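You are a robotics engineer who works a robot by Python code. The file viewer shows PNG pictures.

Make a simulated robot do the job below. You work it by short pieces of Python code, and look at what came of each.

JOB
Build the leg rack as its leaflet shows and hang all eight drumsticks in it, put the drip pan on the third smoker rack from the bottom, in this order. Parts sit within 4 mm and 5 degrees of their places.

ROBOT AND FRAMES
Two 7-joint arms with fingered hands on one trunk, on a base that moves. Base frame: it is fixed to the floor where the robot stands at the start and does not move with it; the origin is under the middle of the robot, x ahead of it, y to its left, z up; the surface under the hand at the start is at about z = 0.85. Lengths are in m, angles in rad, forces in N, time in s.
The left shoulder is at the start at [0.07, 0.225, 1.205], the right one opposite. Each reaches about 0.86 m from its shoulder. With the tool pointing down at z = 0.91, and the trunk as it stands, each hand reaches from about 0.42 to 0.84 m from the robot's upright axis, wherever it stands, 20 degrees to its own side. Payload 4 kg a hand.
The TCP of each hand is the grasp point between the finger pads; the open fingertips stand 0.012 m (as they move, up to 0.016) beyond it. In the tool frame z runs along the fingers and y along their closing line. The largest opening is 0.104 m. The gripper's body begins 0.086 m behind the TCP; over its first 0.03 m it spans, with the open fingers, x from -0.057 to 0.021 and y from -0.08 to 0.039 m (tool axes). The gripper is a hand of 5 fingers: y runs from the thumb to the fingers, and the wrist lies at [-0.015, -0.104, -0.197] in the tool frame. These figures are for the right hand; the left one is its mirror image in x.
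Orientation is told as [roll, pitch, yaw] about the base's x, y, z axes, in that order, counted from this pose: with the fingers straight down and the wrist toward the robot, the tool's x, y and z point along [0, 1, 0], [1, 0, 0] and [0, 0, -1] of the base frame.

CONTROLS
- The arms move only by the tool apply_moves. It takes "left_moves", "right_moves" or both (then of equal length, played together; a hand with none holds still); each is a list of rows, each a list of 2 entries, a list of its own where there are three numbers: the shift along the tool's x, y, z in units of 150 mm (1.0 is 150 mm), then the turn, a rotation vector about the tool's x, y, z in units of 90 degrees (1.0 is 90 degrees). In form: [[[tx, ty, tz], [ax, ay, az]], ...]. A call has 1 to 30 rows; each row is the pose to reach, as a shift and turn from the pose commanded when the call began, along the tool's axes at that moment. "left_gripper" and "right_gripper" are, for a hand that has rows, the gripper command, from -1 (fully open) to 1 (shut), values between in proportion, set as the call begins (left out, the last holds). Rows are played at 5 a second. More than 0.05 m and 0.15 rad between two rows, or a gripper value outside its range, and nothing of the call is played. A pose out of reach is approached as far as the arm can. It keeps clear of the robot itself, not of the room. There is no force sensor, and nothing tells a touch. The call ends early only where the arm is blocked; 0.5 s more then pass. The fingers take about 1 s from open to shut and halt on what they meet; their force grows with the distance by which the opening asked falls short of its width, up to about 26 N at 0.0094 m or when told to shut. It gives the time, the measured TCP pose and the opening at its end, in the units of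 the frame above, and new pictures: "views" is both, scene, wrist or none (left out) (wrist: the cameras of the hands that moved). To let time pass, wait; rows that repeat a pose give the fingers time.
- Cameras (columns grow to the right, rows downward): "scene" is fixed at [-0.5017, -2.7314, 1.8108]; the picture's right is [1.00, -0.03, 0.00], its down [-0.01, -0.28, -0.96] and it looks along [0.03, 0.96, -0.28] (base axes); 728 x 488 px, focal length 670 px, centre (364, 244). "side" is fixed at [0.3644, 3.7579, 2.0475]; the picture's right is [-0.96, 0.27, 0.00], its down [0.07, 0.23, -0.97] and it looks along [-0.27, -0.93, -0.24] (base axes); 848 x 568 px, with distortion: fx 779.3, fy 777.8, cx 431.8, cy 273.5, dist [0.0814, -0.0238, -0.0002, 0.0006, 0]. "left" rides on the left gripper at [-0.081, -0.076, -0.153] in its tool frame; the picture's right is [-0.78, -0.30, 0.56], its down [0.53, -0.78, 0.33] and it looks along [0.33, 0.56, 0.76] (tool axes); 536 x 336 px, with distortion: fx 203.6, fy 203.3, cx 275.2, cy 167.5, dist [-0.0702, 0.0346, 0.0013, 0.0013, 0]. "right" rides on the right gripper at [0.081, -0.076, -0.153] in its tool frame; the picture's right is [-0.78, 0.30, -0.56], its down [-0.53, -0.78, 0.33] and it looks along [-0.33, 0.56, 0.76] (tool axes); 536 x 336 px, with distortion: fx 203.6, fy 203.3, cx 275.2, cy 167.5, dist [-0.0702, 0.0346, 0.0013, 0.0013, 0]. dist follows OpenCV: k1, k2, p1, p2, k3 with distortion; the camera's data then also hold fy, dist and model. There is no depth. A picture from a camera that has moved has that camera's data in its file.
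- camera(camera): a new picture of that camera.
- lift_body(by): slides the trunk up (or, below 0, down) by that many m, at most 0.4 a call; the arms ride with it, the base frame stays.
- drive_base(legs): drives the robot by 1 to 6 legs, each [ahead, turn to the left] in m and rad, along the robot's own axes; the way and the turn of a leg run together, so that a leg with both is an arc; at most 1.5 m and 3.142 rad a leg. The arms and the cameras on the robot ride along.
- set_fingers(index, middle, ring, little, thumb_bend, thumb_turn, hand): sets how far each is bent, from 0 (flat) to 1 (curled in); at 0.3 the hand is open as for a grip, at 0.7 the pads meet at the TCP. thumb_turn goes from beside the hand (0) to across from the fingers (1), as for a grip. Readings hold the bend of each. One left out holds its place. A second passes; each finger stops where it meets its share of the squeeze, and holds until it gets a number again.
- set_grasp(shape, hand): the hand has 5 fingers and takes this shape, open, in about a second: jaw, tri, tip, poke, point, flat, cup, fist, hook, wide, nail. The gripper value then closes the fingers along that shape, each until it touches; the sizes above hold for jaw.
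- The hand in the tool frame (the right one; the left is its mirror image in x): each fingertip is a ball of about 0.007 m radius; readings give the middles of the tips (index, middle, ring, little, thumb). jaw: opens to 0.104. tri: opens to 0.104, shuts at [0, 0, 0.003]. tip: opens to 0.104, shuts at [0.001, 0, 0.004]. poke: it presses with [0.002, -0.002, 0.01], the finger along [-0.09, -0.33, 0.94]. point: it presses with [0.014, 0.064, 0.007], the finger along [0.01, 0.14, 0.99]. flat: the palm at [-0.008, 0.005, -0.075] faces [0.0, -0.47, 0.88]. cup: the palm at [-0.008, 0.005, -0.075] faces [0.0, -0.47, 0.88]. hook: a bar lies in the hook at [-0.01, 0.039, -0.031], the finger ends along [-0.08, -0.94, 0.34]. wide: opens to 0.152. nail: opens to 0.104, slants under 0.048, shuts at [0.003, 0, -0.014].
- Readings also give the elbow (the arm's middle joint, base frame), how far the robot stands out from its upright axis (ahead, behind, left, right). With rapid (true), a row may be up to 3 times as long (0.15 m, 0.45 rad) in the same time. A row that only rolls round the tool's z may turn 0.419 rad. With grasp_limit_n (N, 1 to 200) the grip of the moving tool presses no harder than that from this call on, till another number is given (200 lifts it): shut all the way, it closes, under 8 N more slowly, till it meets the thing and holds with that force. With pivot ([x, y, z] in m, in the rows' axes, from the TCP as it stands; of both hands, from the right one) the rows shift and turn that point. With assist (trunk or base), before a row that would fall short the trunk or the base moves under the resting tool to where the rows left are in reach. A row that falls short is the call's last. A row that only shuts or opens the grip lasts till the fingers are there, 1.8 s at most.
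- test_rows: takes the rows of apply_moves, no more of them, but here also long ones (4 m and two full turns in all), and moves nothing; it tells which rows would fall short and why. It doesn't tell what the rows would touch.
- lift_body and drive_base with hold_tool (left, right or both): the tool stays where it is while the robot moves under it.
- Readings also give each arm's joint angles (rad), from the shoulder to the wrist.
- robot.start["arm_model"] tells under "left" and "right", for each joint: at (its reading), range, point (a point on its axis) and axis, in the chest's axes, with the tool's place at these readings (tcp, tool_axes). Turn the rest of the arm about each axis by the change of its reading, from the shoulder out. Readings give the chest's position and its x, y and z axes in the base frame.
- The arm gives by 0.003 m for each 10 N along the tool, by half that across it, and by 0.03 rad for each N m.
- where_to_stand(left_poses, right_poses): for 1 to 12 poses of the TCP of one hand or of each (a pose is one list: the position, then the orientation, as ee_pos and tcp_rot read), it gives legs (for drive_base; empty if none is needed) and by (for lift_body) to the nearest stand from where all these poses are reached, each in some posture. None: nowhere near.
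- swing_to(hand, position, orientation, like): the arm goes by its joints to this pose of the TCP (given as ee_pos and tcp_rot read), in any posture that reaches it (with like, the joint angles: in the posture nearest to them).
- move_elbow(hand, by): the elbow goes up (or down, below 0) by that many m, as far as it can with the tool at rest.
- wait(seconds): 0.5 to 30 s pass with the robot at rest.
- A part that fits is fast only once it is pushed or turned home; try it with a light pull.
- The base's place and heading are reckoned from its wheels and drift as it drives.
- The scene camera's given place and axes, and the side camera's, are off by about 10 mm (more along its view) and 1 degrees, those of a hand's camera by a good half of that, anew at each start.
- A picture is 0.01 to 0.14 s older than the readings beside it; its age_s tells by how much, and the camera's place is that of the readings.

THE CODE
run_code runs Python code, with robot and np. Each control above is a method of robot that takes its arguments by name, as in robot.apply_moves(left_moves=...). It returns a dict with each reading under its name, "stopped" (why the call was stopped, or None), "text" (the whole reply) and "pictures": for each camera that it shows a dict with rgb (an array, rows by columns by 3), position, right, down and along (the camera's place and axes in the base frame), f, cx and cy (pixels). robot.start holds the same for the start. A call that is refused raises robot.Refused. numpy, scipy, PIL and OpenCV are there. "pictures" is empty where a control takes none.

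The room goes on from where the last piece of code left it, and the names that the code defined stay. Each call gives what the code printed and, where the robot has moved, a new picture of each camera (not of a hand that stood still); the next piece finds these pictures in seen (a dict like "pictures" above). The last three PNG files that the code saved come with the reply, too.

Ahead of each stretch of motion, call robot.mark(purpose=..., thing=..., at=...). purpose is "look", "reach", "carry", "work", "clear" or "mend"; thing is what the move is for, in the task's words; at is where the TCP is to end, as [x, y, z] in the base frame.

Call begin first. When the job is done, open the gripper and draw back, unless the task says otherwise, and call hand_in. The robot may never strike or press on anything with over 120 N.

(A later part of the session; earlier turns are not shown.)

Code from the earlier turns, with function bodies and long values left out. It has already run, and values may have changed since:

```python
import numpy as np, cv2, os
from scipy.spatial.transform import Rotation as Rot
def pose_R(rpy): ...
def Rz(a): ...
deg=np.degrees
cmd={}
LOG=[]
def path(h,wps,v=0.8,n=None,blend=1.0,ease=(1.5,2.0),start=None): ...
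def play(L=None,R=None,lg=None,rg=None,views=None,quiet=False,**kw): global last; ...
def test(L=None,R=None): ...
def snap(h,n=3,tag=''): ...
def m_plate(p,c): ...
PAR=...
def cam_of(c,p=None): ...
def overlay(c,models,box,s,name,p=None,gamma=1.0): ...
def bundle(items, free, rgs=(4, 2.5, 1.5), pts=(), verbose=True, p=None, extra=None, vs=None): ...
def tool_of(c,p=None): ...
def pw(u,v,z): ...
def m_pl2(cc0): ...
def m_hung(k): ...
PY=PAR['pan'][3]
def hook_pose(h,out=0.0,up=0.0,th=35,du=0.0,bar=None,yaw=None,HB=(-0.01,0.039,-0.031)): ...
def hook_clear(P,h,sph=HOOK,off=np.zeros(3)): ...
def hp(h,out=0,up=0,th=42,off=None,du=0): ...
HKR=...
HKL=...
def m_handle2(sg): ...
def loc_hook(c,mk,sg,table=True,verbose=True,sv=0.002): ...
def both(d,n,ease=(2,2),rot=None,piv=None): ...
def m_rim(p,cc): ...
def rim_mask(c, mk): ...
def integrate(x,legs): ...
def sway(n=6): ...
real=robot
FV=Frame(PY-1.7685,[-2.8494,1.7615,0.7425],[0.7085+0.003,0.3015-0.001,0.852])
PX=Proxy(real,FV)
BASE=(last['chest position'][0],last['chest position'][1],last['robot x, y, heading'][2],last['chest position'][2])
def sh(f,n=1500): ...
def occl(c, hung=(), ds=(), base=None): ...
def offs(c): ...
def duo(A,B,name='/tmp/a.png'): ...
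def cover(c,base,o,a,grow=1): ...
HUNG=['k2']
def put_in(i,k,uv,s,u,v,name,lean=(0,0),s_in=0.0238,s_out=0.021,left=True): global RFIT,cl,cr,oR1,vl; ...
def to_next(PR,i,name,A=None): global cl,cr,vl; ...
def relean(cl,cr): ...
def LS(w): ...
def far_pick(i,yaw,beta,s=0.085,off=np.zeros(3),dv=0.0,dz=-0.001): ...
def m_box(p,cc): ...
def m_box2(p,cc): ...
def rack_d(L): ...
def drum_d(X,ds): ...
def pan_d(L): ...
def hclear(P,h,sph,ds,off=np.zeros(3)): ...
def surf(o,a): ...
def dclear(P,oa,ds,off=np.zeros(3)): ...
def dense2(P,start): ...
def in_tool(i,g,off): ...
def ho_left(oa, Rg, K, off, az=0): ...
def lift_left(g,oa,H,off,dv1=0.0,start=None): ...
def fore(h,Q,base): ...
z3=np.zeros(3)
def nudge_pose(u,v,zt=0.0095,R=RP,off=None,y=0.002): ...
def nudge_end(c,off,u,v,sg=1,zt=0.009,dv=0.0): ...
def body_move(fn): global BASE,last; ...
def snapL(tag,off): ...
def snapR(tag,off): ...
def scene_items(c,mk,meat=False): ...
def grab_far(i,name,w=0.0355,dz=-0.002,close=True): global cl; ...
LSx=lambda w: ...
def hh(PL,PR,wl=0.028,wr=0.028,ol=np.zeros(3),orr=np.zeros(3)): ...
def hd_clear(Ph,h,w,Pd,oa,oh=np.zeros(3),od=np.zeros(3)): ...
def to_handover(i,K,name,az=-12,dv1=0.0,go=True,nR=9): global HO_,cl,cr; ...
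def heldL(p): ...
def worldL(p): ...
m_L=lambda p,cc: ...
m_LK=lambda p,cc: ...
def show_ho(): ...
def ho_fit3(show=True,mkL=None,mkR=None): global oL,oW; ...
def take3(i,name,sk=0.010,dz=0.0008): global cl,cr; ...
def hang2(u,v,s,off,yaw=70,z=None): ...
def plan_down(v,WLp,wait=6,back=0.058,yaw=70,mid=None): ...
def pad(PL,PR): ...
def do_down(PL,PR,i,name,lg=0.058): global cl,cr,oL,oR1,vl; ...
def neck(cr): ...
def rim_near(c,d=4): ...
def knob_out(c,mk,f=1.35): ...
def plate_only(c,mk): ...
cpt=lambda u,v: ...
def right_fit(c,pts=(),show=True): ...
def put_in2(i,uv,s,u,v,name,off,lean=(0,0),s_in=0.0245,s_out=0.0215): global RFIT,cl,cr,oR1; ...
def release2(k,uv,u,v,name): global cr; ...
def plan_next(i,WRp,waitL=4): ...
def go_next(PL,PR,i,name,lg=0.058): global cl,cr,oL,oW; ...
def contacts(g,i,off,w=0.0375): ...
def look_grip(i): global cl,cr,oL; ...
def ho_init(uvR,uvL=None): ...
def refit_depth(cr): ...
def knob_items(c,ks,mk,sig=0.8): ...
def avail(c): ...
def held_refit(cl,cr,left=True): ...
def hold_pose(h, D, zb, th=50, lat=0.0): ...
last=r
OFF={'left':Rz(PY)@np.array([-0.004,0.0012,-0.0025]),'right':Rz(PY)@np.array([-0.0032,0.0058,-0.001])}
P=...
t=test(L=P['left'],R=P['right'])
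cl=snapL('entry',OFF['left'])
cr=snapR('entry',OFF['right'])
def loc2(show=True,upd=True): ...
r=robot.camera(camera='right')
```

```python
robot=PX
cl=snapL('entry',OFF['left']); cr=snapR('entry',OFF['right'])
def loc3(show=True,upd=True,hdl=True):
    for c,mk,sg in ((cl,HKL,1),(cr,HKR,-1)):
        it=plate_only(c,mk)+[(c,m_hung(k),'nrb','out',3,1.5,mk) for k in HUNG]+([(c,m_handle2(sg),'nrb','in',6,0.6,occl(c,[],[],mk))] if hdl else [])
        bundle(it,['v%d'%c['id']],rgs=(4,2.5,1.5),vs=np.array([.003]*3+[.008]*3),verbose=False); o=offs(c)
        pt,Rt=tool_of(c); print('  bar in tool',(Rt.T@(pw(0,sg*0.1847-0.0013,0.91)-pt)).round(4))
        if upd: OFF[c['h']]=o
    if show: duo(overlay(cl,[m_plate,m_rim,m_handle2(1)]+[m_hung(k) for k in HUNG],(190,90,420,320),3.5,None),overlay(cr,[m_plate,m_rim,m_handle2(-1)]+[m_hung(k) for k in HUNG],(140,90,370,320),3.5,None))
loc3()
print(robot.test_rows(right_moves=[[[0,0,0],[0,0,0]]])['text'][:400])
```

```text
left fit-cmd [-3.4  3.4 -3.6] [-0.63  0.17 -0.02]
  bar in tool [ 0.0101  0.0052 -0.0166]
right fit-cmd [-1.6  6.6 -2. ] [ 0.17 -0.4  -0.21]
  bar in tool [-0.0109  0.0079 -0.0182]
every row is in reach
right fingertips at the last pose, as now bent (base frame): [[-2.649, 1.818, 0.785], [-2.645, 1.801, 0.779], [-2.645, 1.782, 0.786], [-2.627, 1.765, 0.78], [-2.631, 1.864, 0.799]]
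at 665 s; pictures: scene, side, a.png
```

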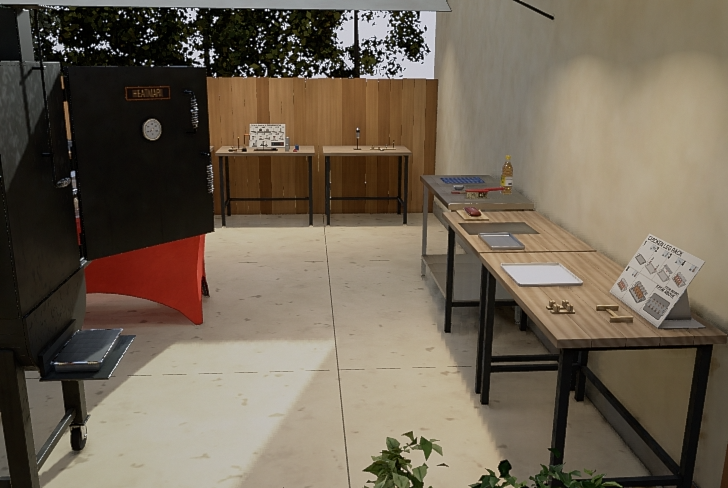

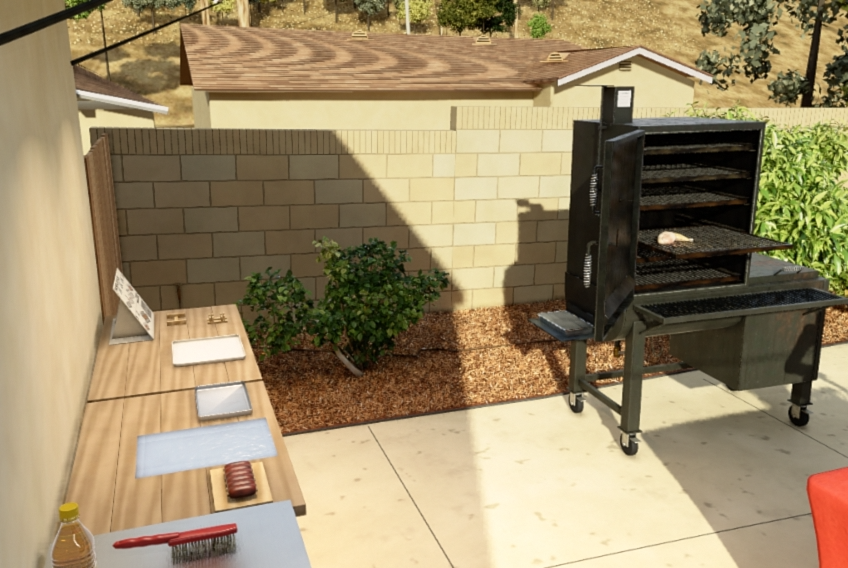

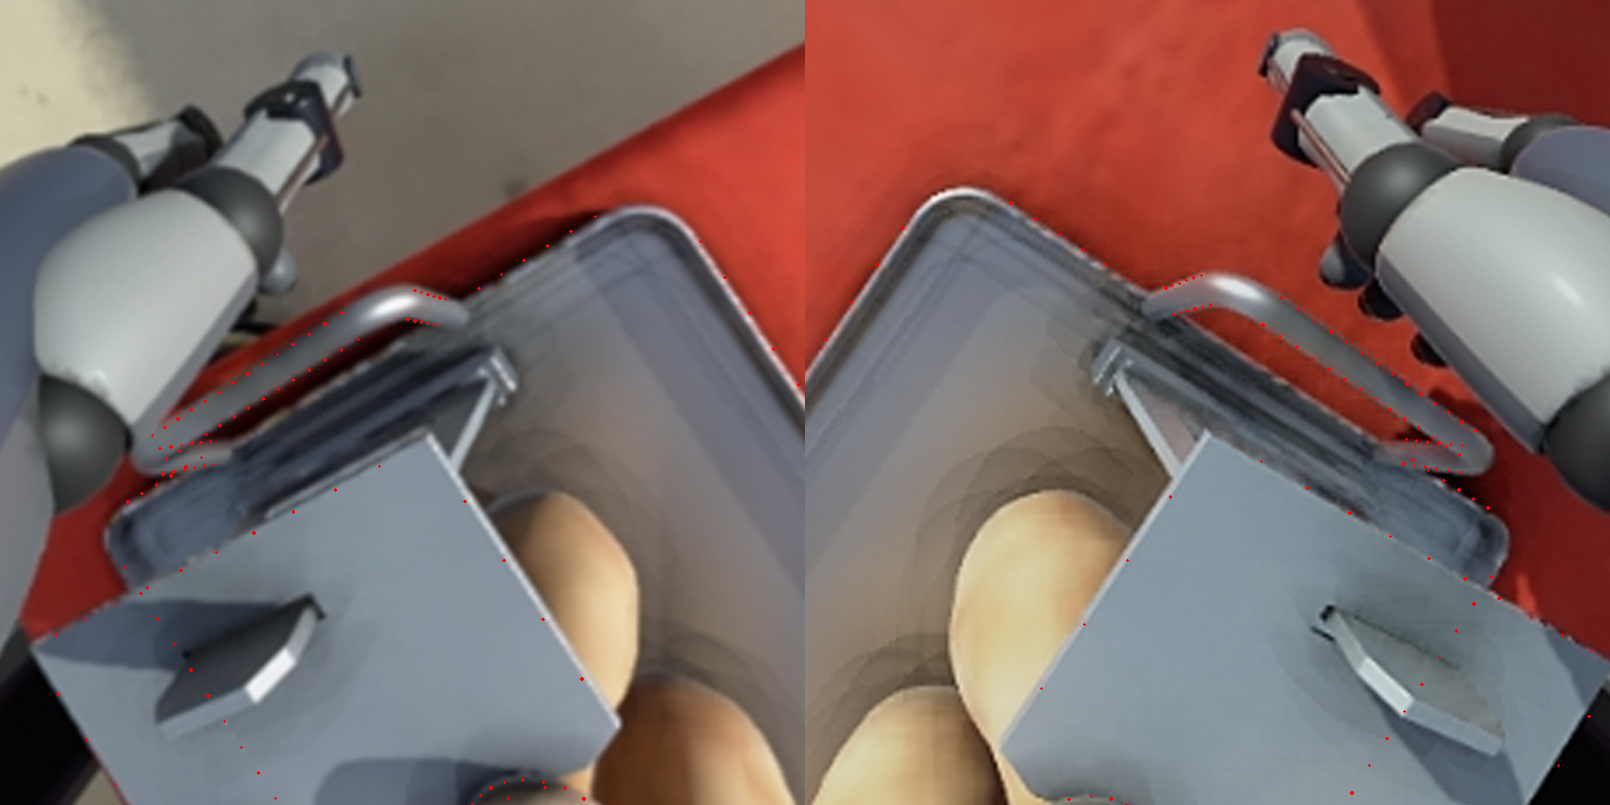

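```python
robot=PX
OFF['left']=Rz(PY)@np.array([-0.0035,0.003,-0.0034]); OFF['right']=Rz(PY)@np.array([-0.0016,0.0064,-0.002])
en=[(0.032,-0.009,33),(0.021,-0.0105,35),(0.012,-0.0105,41),(0.004,-0.008,47),(0,0,48)]
P={h:path(h,[hp(h,*e,off=OFF[h]) for e in en],n=11,ease=(6,2.5),blend=0.5) for h in ('left','right')}
for h in P: print(h,hook_clear(P[h],h,off=OFF[h])[:,:4].T)
t=test(L=P['left'],R=P['right']); assert 'every row' in t,t
robot.mark(purpose='reach',thing='drip pan',at=list(map(float,P['right'][-1][0])))
r=play(L=P['left'],R=P['right'],quiet=True); print(r['time_s'],r['stopped'],r['left_bend'],r['right_bend'])
cl=snapL('seat',OFF['left']); cr=snapR('seat',OFF['right']); loc3(hdl=False,upd=False)
```

```text
left [[15 13 10  8  6  5  5  5  4  1 -1]
 [24 22 19 16 15 14 14 13 11  9  7]
 [25 23 18 16 14 12 12 12  9  6  4]
 [23 21 20 19 16 14 13 13 13 15 17]]
right [[13 12  9  7  6  5  5  5  4  1 -1]
 [23 21 18 16 15 14 14 13 11  9  7]
 [24 21 18 16 14 12 12 12  9  6  5]
 [23 21 20 19 16 14 13 13 13 15 17]]
668.0 None [0.58, 0.52, 0.56, 0.19, 0.74, 0.14] [0.58, 0.52, 0.56, 0.18, 0.78, 0.13]
left fit-cmd [-3.   3.6 -6. ] [-0.32 -0.07  0.43]
  bar in tool [ 0.0096  0.0393 -0.0338]
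right fit-cmd [-1.5  6.8 -3.2] [ 0.58 -0.87 -0.25]
  bar in tool [-0.0095  0.0408 -0.0338]
at 668 s; pictures: scene, right, left, side, a.png
```

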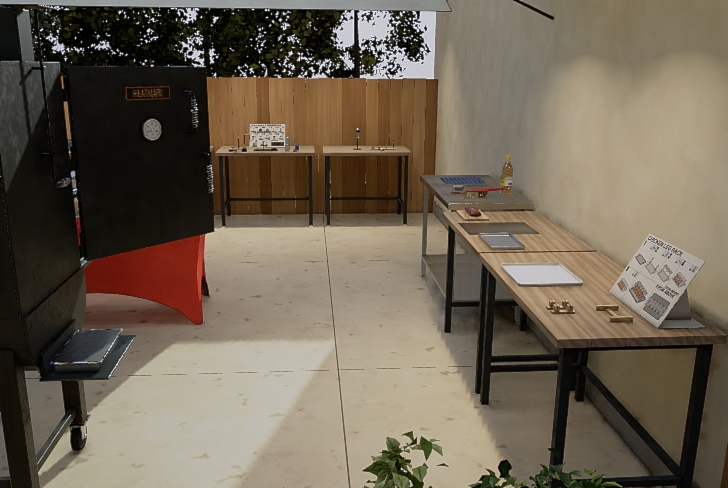

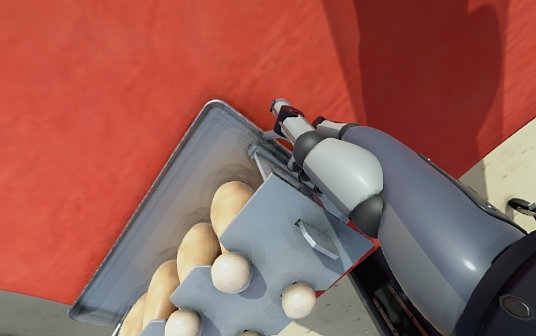

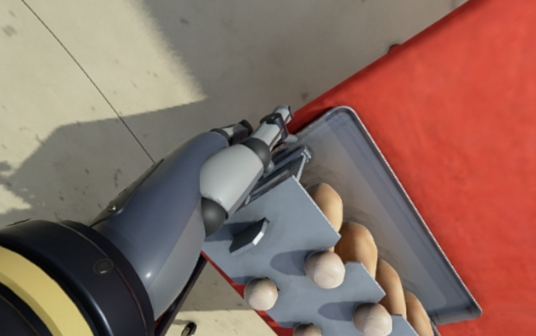

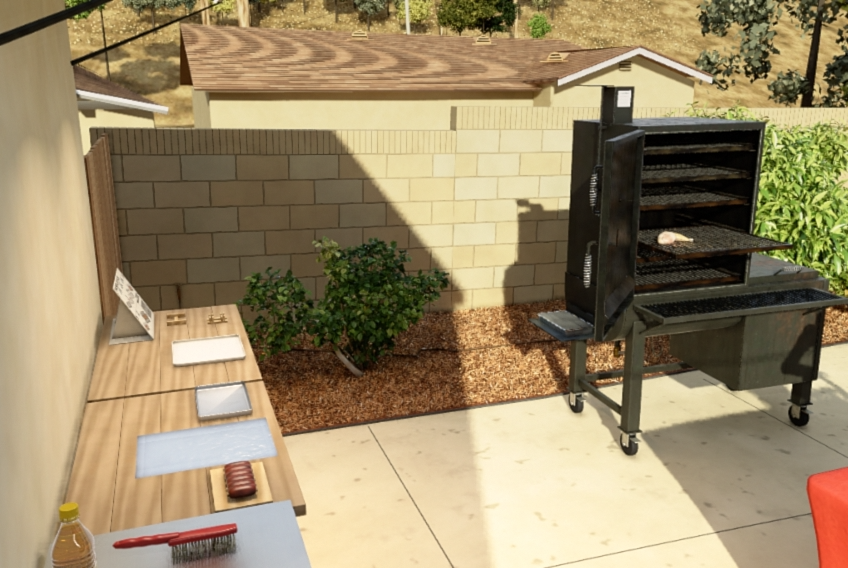

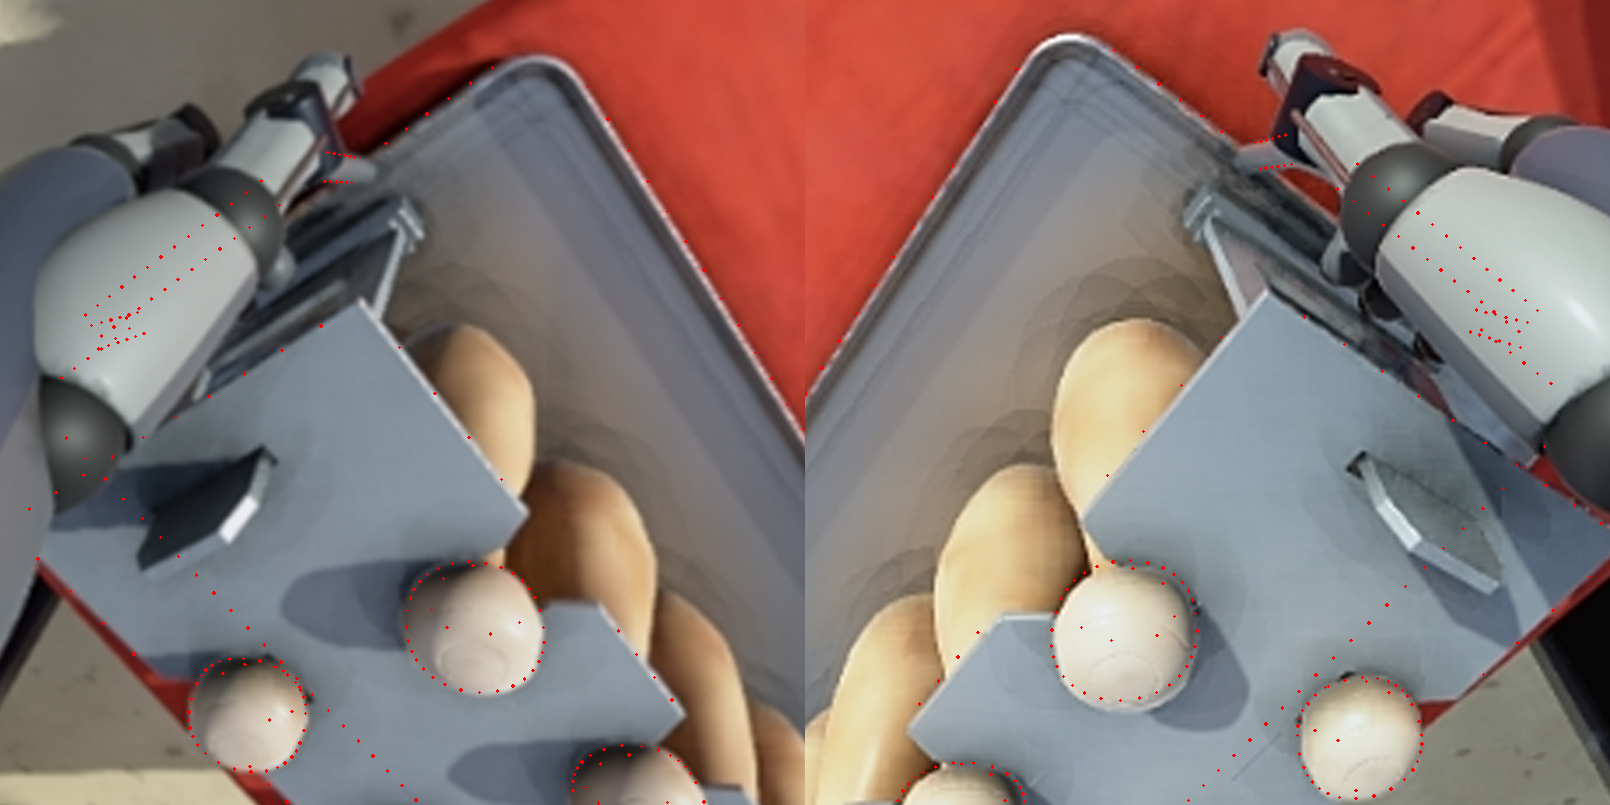

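```python
robot=PX
def smooth(dlist,n):
    # both hands along one polyline of shifts, with a sine-shaped speed
    D=np.array([[0,0,0]]+[list(d) for d in dlist],float); tt=np.linspace(0,1,200); seg=np.r_[0,np.cumsum(np.linalg.norm(np.diff(D,axis=0),axis=1))]
    X=np.stack([np.interp(tt*seg[-1],seg,D[:,k]) for k in range(3)],1)
    from scipy.ndimage import gaussian_filter1d as gf
    Xp=np.vstack([2*X[0]-X[::-1][:-1],X,2*X[-1]-X[::-1][1:]]); X=gf(Xp,14,axis=0)[199:399]
    u=(np.arange(1,n+1))/n; u=u-np.sin(2*np.pi*u)/(2*np.pi)*0.85; Y=np.stack([np.interp(u,tt,X[:,k]) for k in range(3)],1); Y[-1]=D[-1]
    return [(cmd['left'][0]+y,cmd['left'][1]) for y in Y],[(cmd['right'][0]+y,cmd['right'][1]) for y in Y],Y
ahead=np.array([np.cos(BASE[2]),np.sin(BASE[2]),0]); X=(pw(0,0,0)-[last['robot x, y, heading'][0],last['robot x, y, heading'][1],0])@Rz(BASE[2]); print('pan centre in robot frame',X.round(3))
PL,PR,Y=smooth([[0,0,0.045],np.array([0,0,0.075])-0.075*ahead],15); print((np.diff(np.vstack([z3,z3,Y,Y[-1]]),2,axis=0)/0.04).round(2).__abs__().max(0))
t=test(L=PL,R=PR); assert 'every row' in t,t
robot.mark(purpose='carry',thing='drip pan',at=list(map(float,PR[-1][0])))
r=play(L=PL,R=PR,quiet=True); print(r['time_s'],r['stopped'],r['left_bend'],r['right_bend'])
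for h in cmd: print(h,'read-cmd',((np.array(r[h+'_ee_pos'])-cmd[h][0])*1000).round(1),deg(Rot.from_matrix(pose_R(r[h+'_tcp_rot'])@cmd[h][1].T).as_rotvec()).round(2))
SEATV={'left':cl,'right':cr}
def pan_in_hand(h,ref,show=None):
    # the pan's pose in the hand, from a new picture fitted to the rack model starting at an earlier view
    x_=snap(h,2,'carry'); x_['id']=len(LOG)-1; d={k:x_[k] for k in ('rgb','h','f','fy','cx','cy','dist')}
    for k in ('position','right','down','along'): d[k]=ref[k]
    d['tag']='rel'; d['id']=5000+x_['id']; v='v%d'%d['id']; PAR[v]=PAR['v%d'%ref['id']].copy(); mk=HKL if h=='left' else HKR
    it=lambda: [(d,m_pl2(cam_of(d)),'g','any',2,0.6,knob_out(d,mk)),(d,m_pl2(cam_of(d)),'nrb','in',3,0.6,knob_out(d,mk)),(d,m_rim,'nrb','in',5,0.6,occl(d,HUNG,[],rim_mask(d,mk)))]+[(d,m_hung(k),'nrb','out',3,1.5,mk) for k in HUNG]
    bundle(it(),[v],rgs=(8,5),verbose=False,vs=np.array([.01]*3+[.06]*3)); bundle(it(),[v],rgs=(3,1.5),verbose=False,vs=np.array([.01]*3+[.06]*3))
    pr,Rr=tool_of(d); pw_,Rw=x_['read']; Q=Rw@Rr.T; ctr=pw_+Q@(pw(0,0,0.852)-pr); A=Q@Rz(PY); sg=1 if h=='left' else -1
    xr=last['robot x, y, heading']; cb=(ctr-[xr[0],xr[1],0])@Rz(xr[2])
    print(h,'pan bottom centre (robot frame)',cb.round(4),'far up',round(float(deg(A[2,0])),2),'left up',round(float(deg(A[2,1])),2),'yaw',round(float(deg(np.arctan2(A[1,0],A[0,0])-xr[2]+np.pi)%360-180),2),'bar in tool',(Rr.T@(pw(0,sg*0.1847-0.0013,0.91)-pr)).round(4))
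    x_['rel']=d; d['src']=x_; d['ctr']=ctr; d['A']=A; return d
def both_rel(show=True):
    for h in ('left','right'): SEATV[h]=pan_in_hand(h,SEATV[h])
    if show: duo(overlay(SEATV['left'],[m_plate,m_rim]+[m_hung(k) for k in HUNG],(200,80,500,336),2.7,None),overlay(SEATV['right'],[m_plate,m_rim]+[m_hung(k) for k in HUNG],(50,80,380,336),2.7,None))
both_rel()
```

```text
pan centre in robot frame [0.479 0.002 0.   ]
[0.17 0.01 0.08]
671.4 None [0.56, 0.52, 0.55, 0.19, 0.74, 0.14] [0.56, 0.52, 0.55, 0.18, 0.78, 0.13]
left read-cmd [-1.   0.5 -5.7] [-0.73  0.24  0.34]
right read-cmd [-0.5  3.9 -4.6] [ 1.08  0.32 -0.07]
left pan bottom centre (robot frame) [ 0.4046 -0.0012  0.9253] far up -1.31 left up 0.0 yaw 0.59 bar in tool [ 0.0093  0.0407 -0.0327]
right pan bottom centre (robot frame) [ 0.4024 -0.0019  0.9251] far up -2.43 left up 0.45 yaw 0.92 bar in tool [-0.0086  0.0428 -0.0336]
at 671 s; pictures: scene, right, left, side, a.png
```

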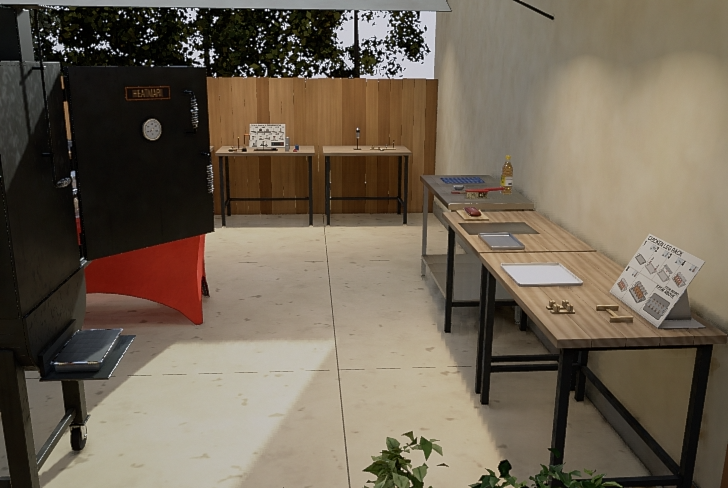

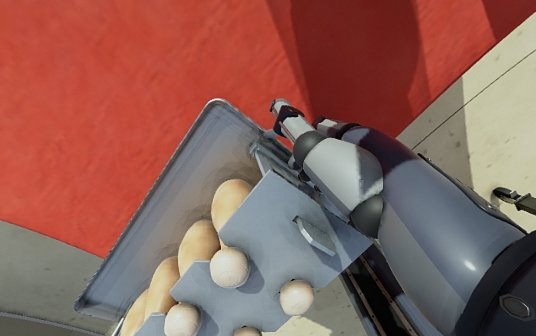

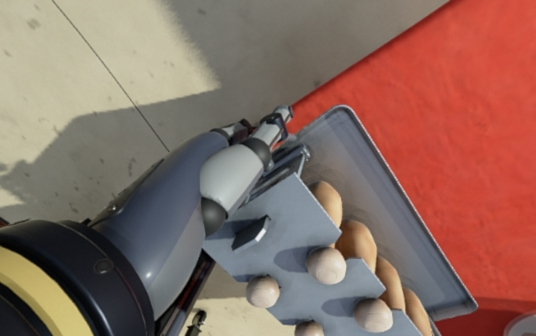

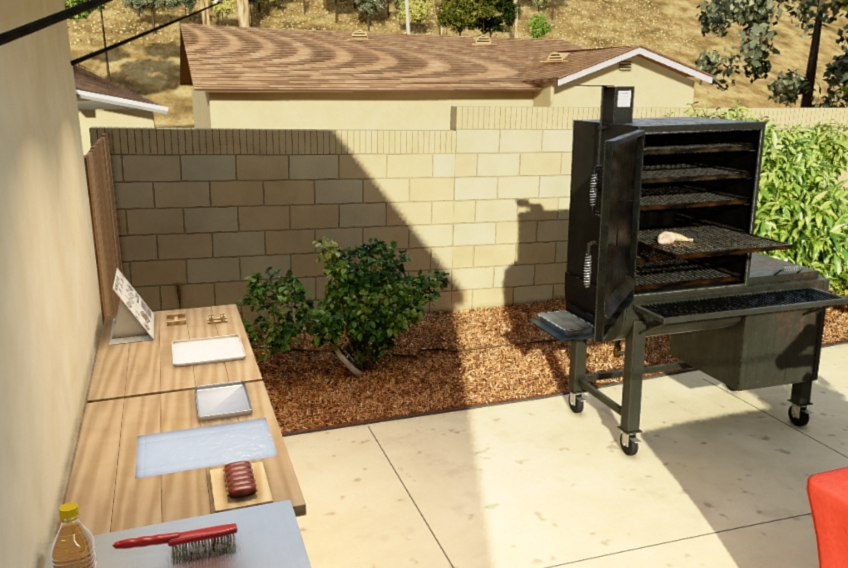

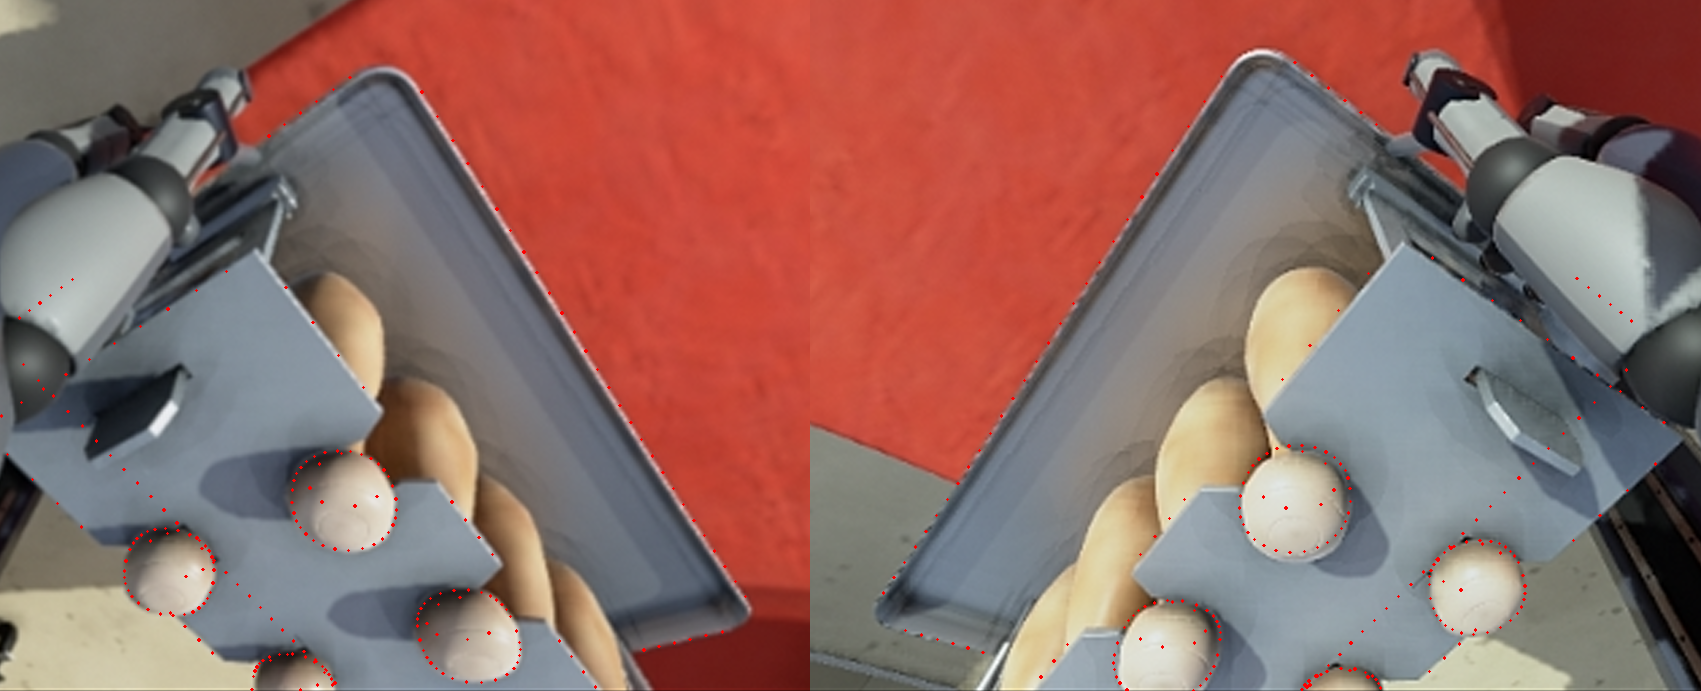

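```python
robot=PX
for f in [body_move, smooth, both, hold_pose, both_rel, pan_in_hand, sway, hp, hook_pose, play]:
    sh(f)
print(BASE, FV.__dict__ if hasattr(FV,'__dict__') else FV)
```

```text
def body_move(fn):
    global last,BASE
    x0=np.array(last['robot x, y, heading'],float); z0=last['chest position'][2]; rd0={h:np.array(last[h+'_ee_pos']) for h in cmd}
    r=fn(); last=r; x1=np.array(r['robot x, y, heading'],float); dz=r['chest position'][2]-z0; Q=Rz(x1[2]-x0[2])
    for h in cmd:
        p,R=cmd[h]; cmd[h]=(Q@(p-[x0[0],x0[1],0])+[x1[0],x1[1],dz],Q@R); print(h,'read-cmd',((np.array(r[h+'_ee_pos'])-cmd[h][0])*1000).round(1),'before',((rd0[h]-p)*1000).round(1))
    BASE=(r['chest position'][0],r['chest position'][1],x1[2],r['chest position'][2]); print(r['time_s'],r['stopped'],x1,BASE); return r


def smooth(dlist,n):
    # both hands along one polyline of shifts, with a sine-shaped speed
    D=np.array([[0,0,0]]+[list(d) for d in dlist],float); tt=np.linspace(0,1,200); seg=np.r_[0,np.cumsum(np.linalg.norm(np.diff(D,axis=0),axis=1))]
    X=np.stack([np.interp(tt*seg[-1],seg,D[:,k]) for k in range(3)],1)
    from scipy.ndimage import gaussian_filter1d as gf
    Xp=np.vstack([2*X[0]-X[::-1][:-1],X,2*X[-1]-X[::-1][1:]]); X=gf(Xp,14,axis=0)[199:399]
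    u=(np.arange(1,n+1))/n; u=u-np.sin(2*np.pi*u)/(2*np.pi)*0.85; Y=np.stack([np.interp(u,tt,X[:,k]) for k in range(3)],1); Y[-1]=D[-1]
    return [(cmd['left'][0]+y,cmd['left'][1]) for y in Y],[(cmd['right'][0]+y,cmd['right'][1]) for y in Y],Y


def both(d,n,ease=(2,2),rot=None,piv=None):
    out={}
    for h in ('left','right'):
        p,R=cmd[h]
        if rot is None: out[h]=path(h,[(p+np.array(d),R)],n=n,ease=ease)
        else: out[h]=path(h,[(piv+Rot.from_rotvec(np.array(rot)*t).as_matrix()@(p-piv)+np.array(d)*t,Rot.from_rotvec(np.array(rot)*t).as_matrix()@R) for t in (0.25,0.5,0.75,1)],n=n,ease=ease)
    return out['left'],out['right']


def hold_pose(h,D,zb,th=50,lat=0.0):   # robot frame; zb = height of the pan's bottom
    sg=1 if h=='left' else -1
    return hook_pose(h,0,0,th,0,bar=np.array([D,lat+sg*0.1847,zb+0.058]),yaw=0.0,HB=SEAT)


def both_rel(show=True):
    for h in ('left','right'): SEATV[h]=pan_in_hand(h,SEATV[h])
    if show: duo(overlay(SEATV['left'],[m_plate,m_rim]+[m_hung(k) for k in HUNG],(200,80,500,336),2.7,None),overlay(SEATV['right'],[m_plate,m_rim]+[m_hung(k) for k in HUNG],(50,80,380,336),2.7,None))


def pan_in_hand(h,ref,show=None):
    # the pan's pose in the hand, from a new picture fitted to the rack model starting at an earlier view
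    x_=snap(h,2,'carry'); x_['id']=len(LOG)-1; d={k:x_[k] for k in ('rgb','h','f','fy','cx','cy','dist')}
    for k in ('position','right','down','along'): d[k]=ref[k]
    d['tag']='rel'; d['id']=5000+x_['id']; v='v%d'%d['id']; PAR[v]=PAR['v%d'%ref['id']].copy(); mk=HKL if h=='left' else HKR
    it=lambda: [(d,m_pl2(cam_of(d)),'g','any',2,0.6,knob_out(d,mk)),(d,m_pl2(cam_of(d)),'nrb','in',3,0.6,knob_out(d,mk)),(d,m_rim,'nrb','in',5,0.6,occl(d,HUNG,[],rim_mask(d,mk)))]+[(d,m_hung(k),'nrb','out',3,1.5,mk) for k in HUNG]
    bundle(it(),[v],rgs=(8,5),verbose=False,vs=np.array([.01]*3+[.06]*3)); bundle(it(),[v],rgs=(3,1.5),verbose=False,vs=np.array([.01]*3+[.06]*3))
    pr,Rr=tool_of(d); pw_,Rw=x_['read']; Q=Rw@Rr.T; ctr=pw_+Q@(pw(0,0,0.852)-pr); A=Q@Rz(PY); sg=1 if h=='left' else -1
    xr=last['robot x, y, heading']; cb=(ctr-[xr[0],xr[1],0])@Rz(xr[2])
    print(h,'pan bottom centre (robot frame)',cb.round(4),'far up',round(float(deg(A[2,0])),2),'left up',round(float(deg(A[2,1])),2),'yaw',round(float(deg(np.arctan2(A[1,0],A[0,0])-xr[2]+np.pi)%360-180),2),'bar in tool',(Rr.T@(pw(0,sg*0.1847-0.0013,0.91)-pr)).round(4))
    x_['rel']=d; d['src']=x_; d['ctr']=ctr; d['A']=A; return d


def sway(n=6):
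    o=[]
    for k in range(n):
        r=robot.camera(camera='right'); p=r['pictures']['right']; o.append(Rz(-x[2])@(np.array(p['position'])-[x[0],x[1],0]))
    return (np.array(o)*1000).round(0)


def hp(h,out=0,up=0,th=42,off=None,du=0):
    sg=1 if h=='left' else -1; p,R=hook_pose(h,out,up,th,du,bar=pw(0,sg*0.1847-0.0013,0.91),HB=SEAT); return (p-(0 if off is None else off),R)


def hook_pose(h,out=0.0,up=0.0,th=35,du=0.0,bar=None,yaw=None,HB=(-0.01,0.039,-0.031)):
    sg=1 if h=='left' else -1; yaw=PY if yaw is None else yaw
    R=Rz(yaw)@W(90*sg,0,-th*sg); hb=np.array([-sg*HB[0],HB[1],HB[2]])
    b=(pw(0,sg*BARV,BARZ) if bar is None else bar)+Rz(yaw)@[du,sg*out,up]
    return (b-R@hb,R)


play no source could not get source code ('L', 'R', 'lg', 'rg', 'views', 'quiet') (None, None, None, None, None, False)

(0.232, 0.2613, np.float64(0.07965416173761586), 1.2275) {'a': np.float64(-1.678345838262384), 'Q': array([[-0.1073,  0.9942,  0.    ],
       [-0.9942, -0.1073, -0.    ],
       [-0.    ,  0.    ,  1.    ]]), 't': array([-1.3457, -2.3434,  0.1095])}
at 671 s; pictures: none, as the robot has not moved
```

```python
robot=PX
both_rel()
from PIL import Image
a=real.camera(camera='side')['pictures']['side']['rgb']; b=real.camera(camera='scene')['pictures']['scene']['rgb']
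im=Image.new('RGB',(848+728,568)); im.paste(Image.fromarray(a),(0,0)); im.paste(Image.fromarray(b),(848,0)); im.save('/tmp/b.png')
print({k:v for k,v in last.items() if k not in ('text','pictures')})
```

```text
left pan bottom centre (robot frame) [ 0.4046 -0.0012  0.9252] far up -1.28 left up 0.0 yaw 0.6 bar in tool [ 0.0093  0.0407 -0.0326]
right pan bottom centre (robot frame) [ 0.4024 -0.0019  0.925 ] far up -2.38 left up 0.42 yaw 0.93 bar in tool [-0.0086  0.0428 -0.0337]
{'stopped': None, 'time_s': 671.4, 'left_ee_pos': [0.6341, 0.4252, 0.9922], 'left_tcp_rot': [0.007999999999999896, 0.8500000000000001, 1.6728394689172026], 'left_gripper_width': 0.0349, 'left_shape': 'fingers', 'left_bend': [0.56, 0.52, 0.55, 0.19, 0.74, 0.14], 'left_fingertips': [[-0.0073, 0.0363, -0.0162], [0.0096, 0.0363, -0.0106], [0.027, 0.0344, -0.015], [0.05, 0.0631, -0.0229], [-0.0486, 0.0491, -0.0412]], 'left_joint angles': [1.299, 0.984, -1.332, 2.199, 1.531, -1.475, 2.779], 'left_elbow': [0.4541, 0.7702, 1.1727], 'right_ee_pos': [0.6569, 0.1605, 0.9919], 'right_tcp_rot': [-0.006000000000000005, 0.8570000000000002, -1.4863458382623838], 'right_gripper_width': 0.0356, 'right_shape': 'fingers', 'right_bend': [0.56, 0.52, 0.55, 0.18, 0.78, 0.13], 'right_fingertips': [[0.0079, 0.0369, -0.0153], [-0.0104, 0.0369, -0.0109], [-0.0296, 0.034, -0.0155], [-0.0491, 0.0639, -0.0242], [0.0508, 0.0474, -0.0422]], 'right_joint angles': [1.299, 0.998, -1.333, 2.185, 1.541, -1.468, 2.728], 'right_elbow': [0.5311, -0.2066, 1.1756], "left joints allow a turn about the tool's z of": [6.283, -0.349], "right joints allow a turn about the tool's z of": [0.524, -6.283], 'trunk travel left (down, up)': [-0.608, 0.332], 'robot x, y, heading': [np.float64(0.2316), np.float64(0.2617), np.float64(0.07965416173761586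)], 'stands out': [0.477, 0.27, 0.557, 0.56], 'chest position': [0.2347, 0.2611, 1.2237], 'chest axes': [[0.9967968237627417, 0.08046646591288678, -0.0021], [-0.08046646591288678, 0.9967968237627417, 0.0], [0.002130803378357723, 0.0001722700286739259, 1.0]]}
at 671 s; pictures: a.png, b.png
```

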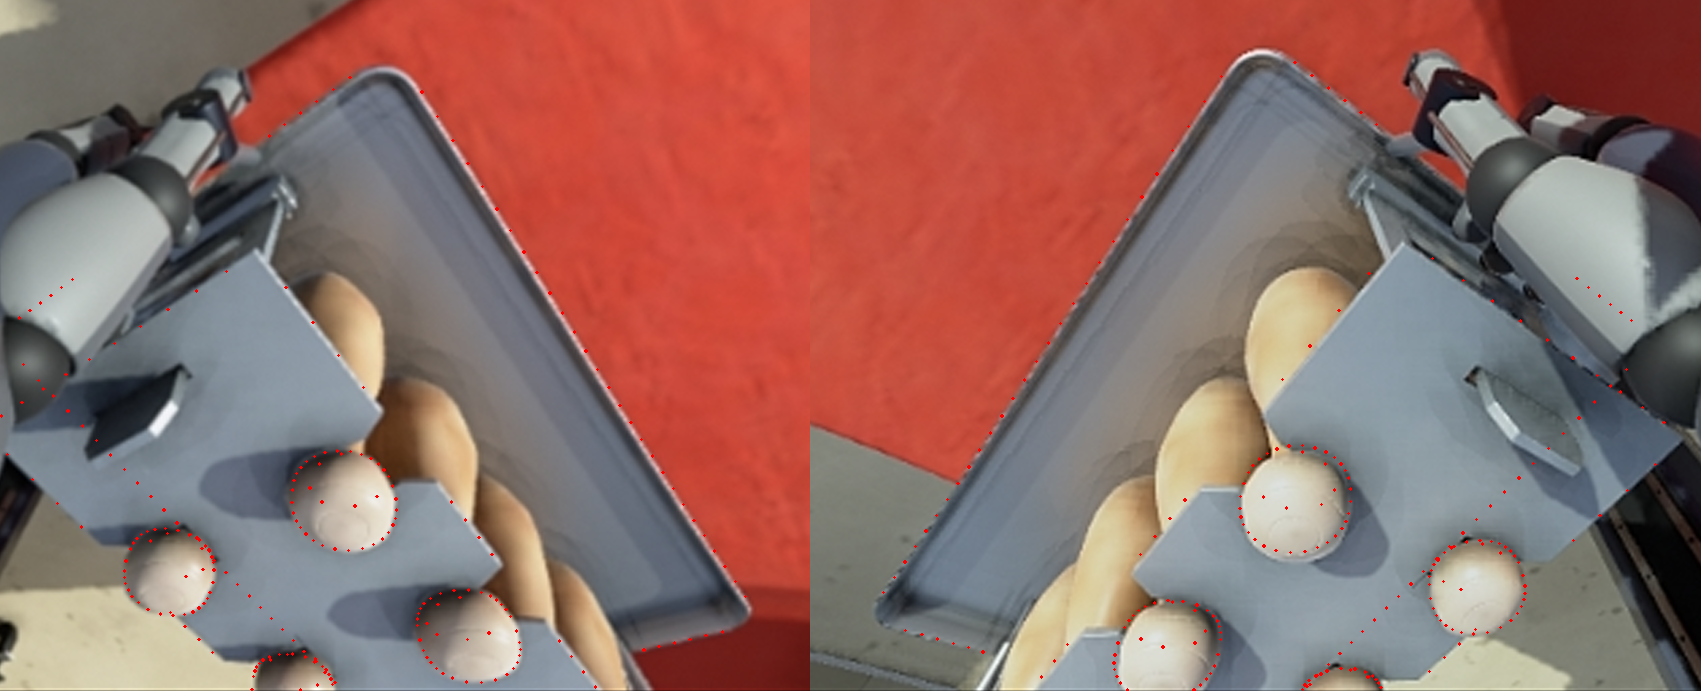

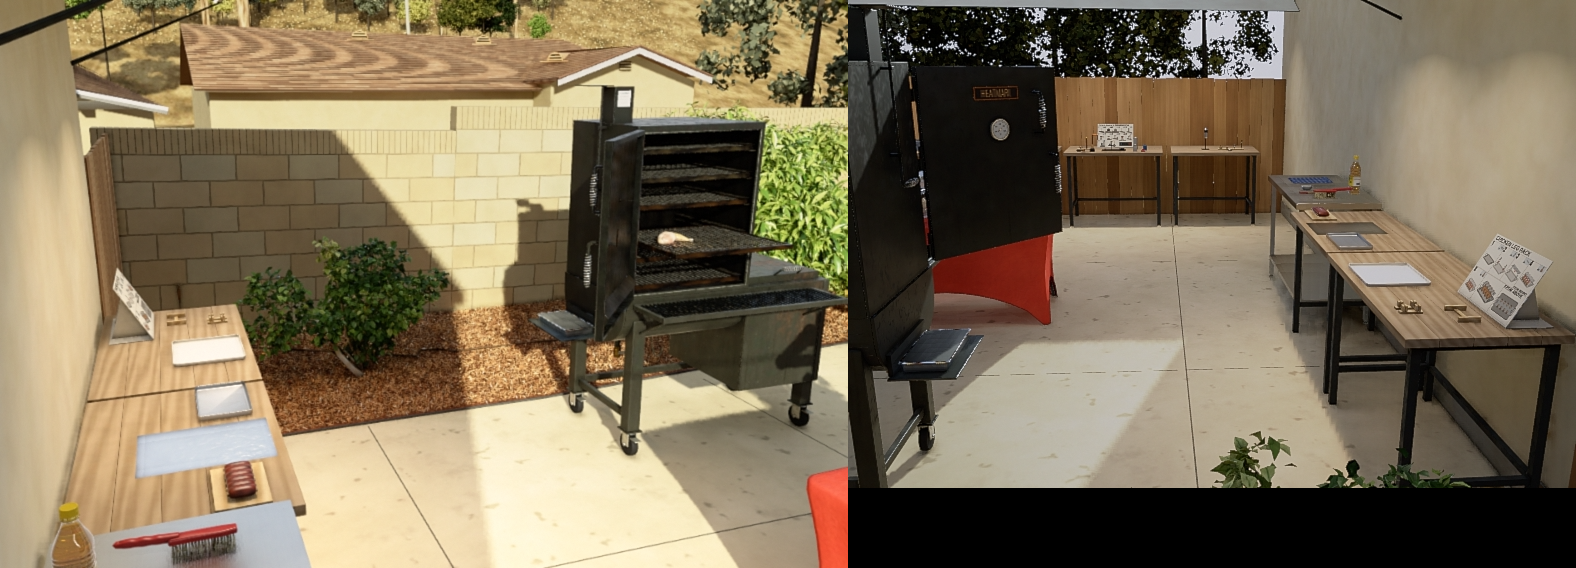

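```python
robot=PX
acc=np.mean([real.camera(camera='side')['pictures']['side']['rgb'].astype(float) for _ in range(6)],0)
c=acc[110:350,560:848]; c=(255*(c/255)**0.6).astype(np.uint8)
Image.fromarray(c).resize((288*5,240*5),Image.BICUBIC).save('/tmp/a.png')
```

```text
at 671 s; pictures: a.png
```

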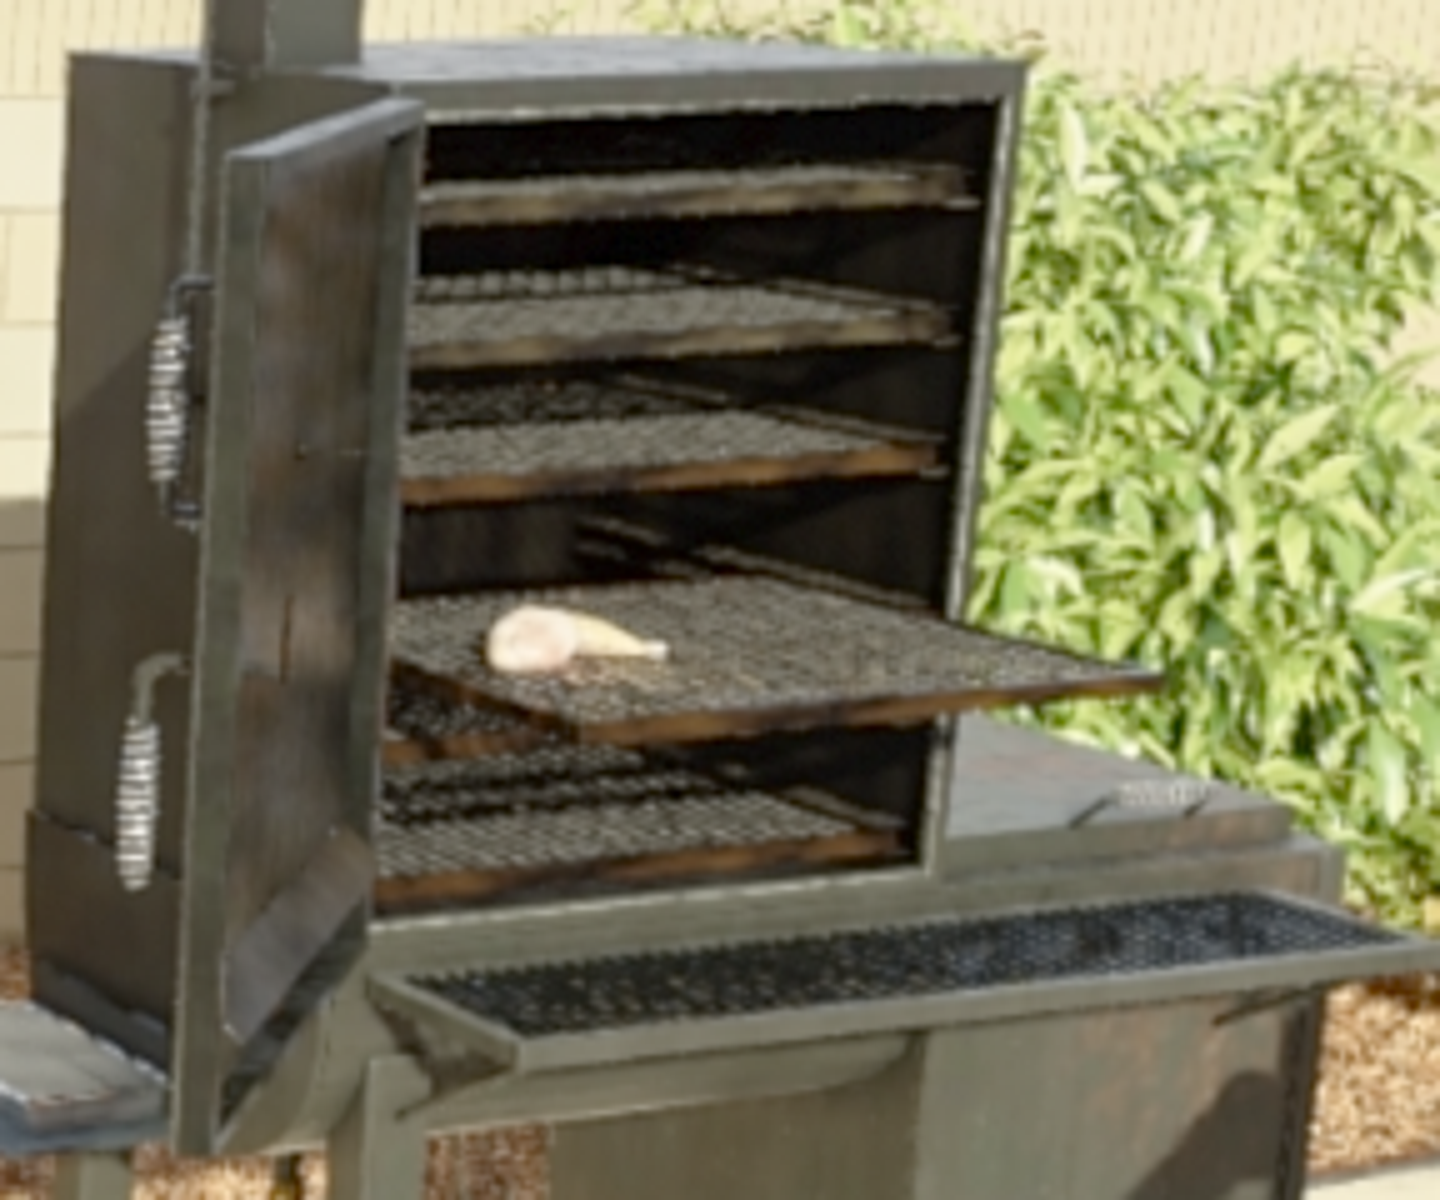

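```python
robot=PX
sh(integrate)
def integ(x,legs,n=30):
    x=np.array(x,float); out=[x.copy()]
    for d,a in legs:
        for k in range(n):
            h=x[2]+a/n/2; x=x+[d/n*np.cos(h),d/n*np.sin(h),a/n]; out.append(x.copy())
    return np.array(out)
x0=np.array([-2.759,1.289,1.758]); goal=np.array([-2.226,1.21,-1.48])
from scipy.optimize import fsolve
def mk(p): return [[-0.2,-0.45],[0.0,p[0]],[p[1]/2,-0.45],[p[1]/2,-0.45],[0.0,p[2]]]
p=fsolve(lambda p: integ(x0,mk(p))[-1]-goal,[-0.7,0.55,-1.2]); legs=mk(p); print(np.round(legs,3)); T=integ(x0,legs)
pts={'elbowL':(0.26,0.49,0.07),'elbowR':(0.26,-0.49,0.07),'panFL':(0.51,0.17,0.0),'panFR':(0.51,-0.17,0),'wrL':(0.41,0.37,0.06),'wrR':(0.41,-0.37,0.06)}
for k,(a,b,r) in pts.items():
    P=np.stack([T[:,0]+a*np.cos(T[:,2])-b*np.sin(T[:,2]),T[:,1]+a*np.sin(T[:,2])+b*np.cos(T[:,2])],1)
    bb=(P-[-2.162,0.509])@np.array([-np.sin(0.091),np.cos(0.091)])
    print(k,'paper',round(np.linalg.norm(P-[-2.476,1.832],axis=1).min()-r,3),'tub',round(np.linalg.norm(P-[-2.44,2.0],axis=1).min()-r-0.13,3),'front bar line',round(bb.min()-r,3),'xmax',P[:,0].max().round(2))
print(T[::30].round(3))
```

```text
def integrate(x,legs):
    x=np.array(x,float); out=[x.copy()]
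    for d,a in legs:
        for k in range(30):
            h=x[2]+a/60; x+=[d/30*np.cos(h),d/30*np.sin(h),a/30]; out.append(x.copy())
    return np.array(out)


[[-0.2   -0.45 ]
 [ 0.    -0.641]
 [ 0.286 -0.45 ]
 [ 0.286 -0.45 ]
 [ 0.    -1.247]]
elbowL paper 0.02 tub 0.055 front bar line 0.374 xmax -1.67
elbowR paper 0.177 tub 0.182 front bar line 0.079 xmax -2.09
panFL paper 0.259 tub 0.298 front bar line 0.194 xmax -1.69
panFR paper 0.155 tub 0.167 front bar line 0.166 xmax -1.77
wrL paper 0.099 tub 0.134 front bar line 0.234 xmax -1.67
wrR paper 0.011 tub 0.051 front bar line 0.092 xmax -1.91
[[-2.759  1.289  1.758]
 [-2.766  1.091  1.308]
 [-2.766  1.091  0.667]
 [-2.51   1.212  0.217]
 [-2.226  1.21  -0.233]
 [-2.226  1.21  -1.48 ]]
at 671 s; pictures: none, as the robot has not moved
```

```python
robot=PX
def chk(T):
    for k,(a,b,r) in pts.items():
        P=np.stack([T[:,0]+a*np.cos(T[:,2])-b*np.sin(T[:,2]),T[:,1]+a*np.sin(T[:,2])+b*np.cos(T[:,2])],1)
        bb=(P-[-2.162,0.509])@np.array([-np.sin(0.091),np.cos(0.091)])
        print(k,'paper',round(np.linalg.norm(P-[-2.476,1.832],axis=1).min()-r,3),'tub',round(np.linalg.norm(P-[-2.44,2.0],axis=1).min()-r-0.13,3),'front bar line',round(bb.min()-r,3),'xmax',P[:,0].max().round(2))
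def mk(p): return [[-0.17,-0.3],[0.0,p[0]],[p[1]/2,0],[p[1]/2,0],[0.0,p[2]]]
p=fsolve(lambda p: integ(x0,mk(p))[-1]-goal,[-0.7,0.55,-1.2]); legs=mk(p); print(np.round(legs,3)); T=integ(x0,legs); chk(T); print(T[::30].round(3))
```

```text
[[-0.17  -0.3  ]
 [ 0.    -1.288]
 [ 0.267  0.   ]
 [ 0.267  0.   ]
 [ 0.    -1.65 ]]
elbowL paper 0.095 tub 0.125 front bar line 0.374 xmax -1.67
elbowR paper 0.177 tub 0.182 front bar line 0.079 xmax -1.89
panFL paper 0.227 tub 0.267 front bar line 0.194 xmax -1.69
panFR paper 0.165 tub 0.171 front bar line 0.166 xmax -1.69
wrL paper 0.152 tub 0.192 front bar line 0.234 xmax -1.67
wrR paper 0.011 tub 0.051 front bar line 0.092 xmax -1.76
[[-2.759  1.289  1.758]
 [-2.753  1.12   1.458]
 [-2.753  1.12   0.17 ]
 [-2.489  1.165  0.17 ]
 [-2.226  1.21   0.17 ]
 [-2.226  1.21  -1.48 ]]
at 671 s; pictures: none, as the robot has not moved
```

```python
robot=PX
real.mark(purpose='carry',thing='drip pan',at=[-2.16,0.37,1.29])
r=body_move(lambda: robot.drive_base(legs=[[-0.17,-0.3]]))
print(r['text'][:400])
both_rel()
```

```text
left read-cmd [-1.1 -0.9 -5.9] before [-1.   0.5 -5.7]
right read-cmd [ 0.3  3.4 -4.1] before [-0.5  3.9 -4.6]
677.3 None [ 0.0654  0.2725 -0.2213] (0.0685, 0.2724, np.float64(-0.22134583826238385), 1.224)
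time_s: 677.3
left_ee_pos: [-2.8335, 1.5485, 0.8828]
left_tcp_rot: [0.005, 0.851, 3.045]
left_gripper_width: 0.0349
left_shape: fingers
left_bend: [0.56, 0.52, 0.55, 0.19, 0.74, 0.14]
left_fingertips: [[-0.0073, 0.0363, -0.0162], [0.0096, 0.0363, -0.0106], [0.027, 0.0344, -0.015], [0.05, 0.0631, -0.0229], [-0.0486, 0.0491, -0.0412]]
left_joint angles: [1.299, 0.984, -1.333, 2.199, 1.529, -1.475, 2
left pan bottom centre (robot frame) [ 0.4049 -0.0029  0.9246] far up -1.05 left up 0.33 yaw 0.47 bar in tool [ 0.0091  0.0402 -0.0327]
right pan bottom centre (robot frame) [ 0.4038 -0.0025  0.9241] far up -1.87 left up -0.21 yaw 0.3 bar in tool [-0.009   0.0422 -0.0335]
at 677 s; pictures: scene, right, left, side, a.png
```

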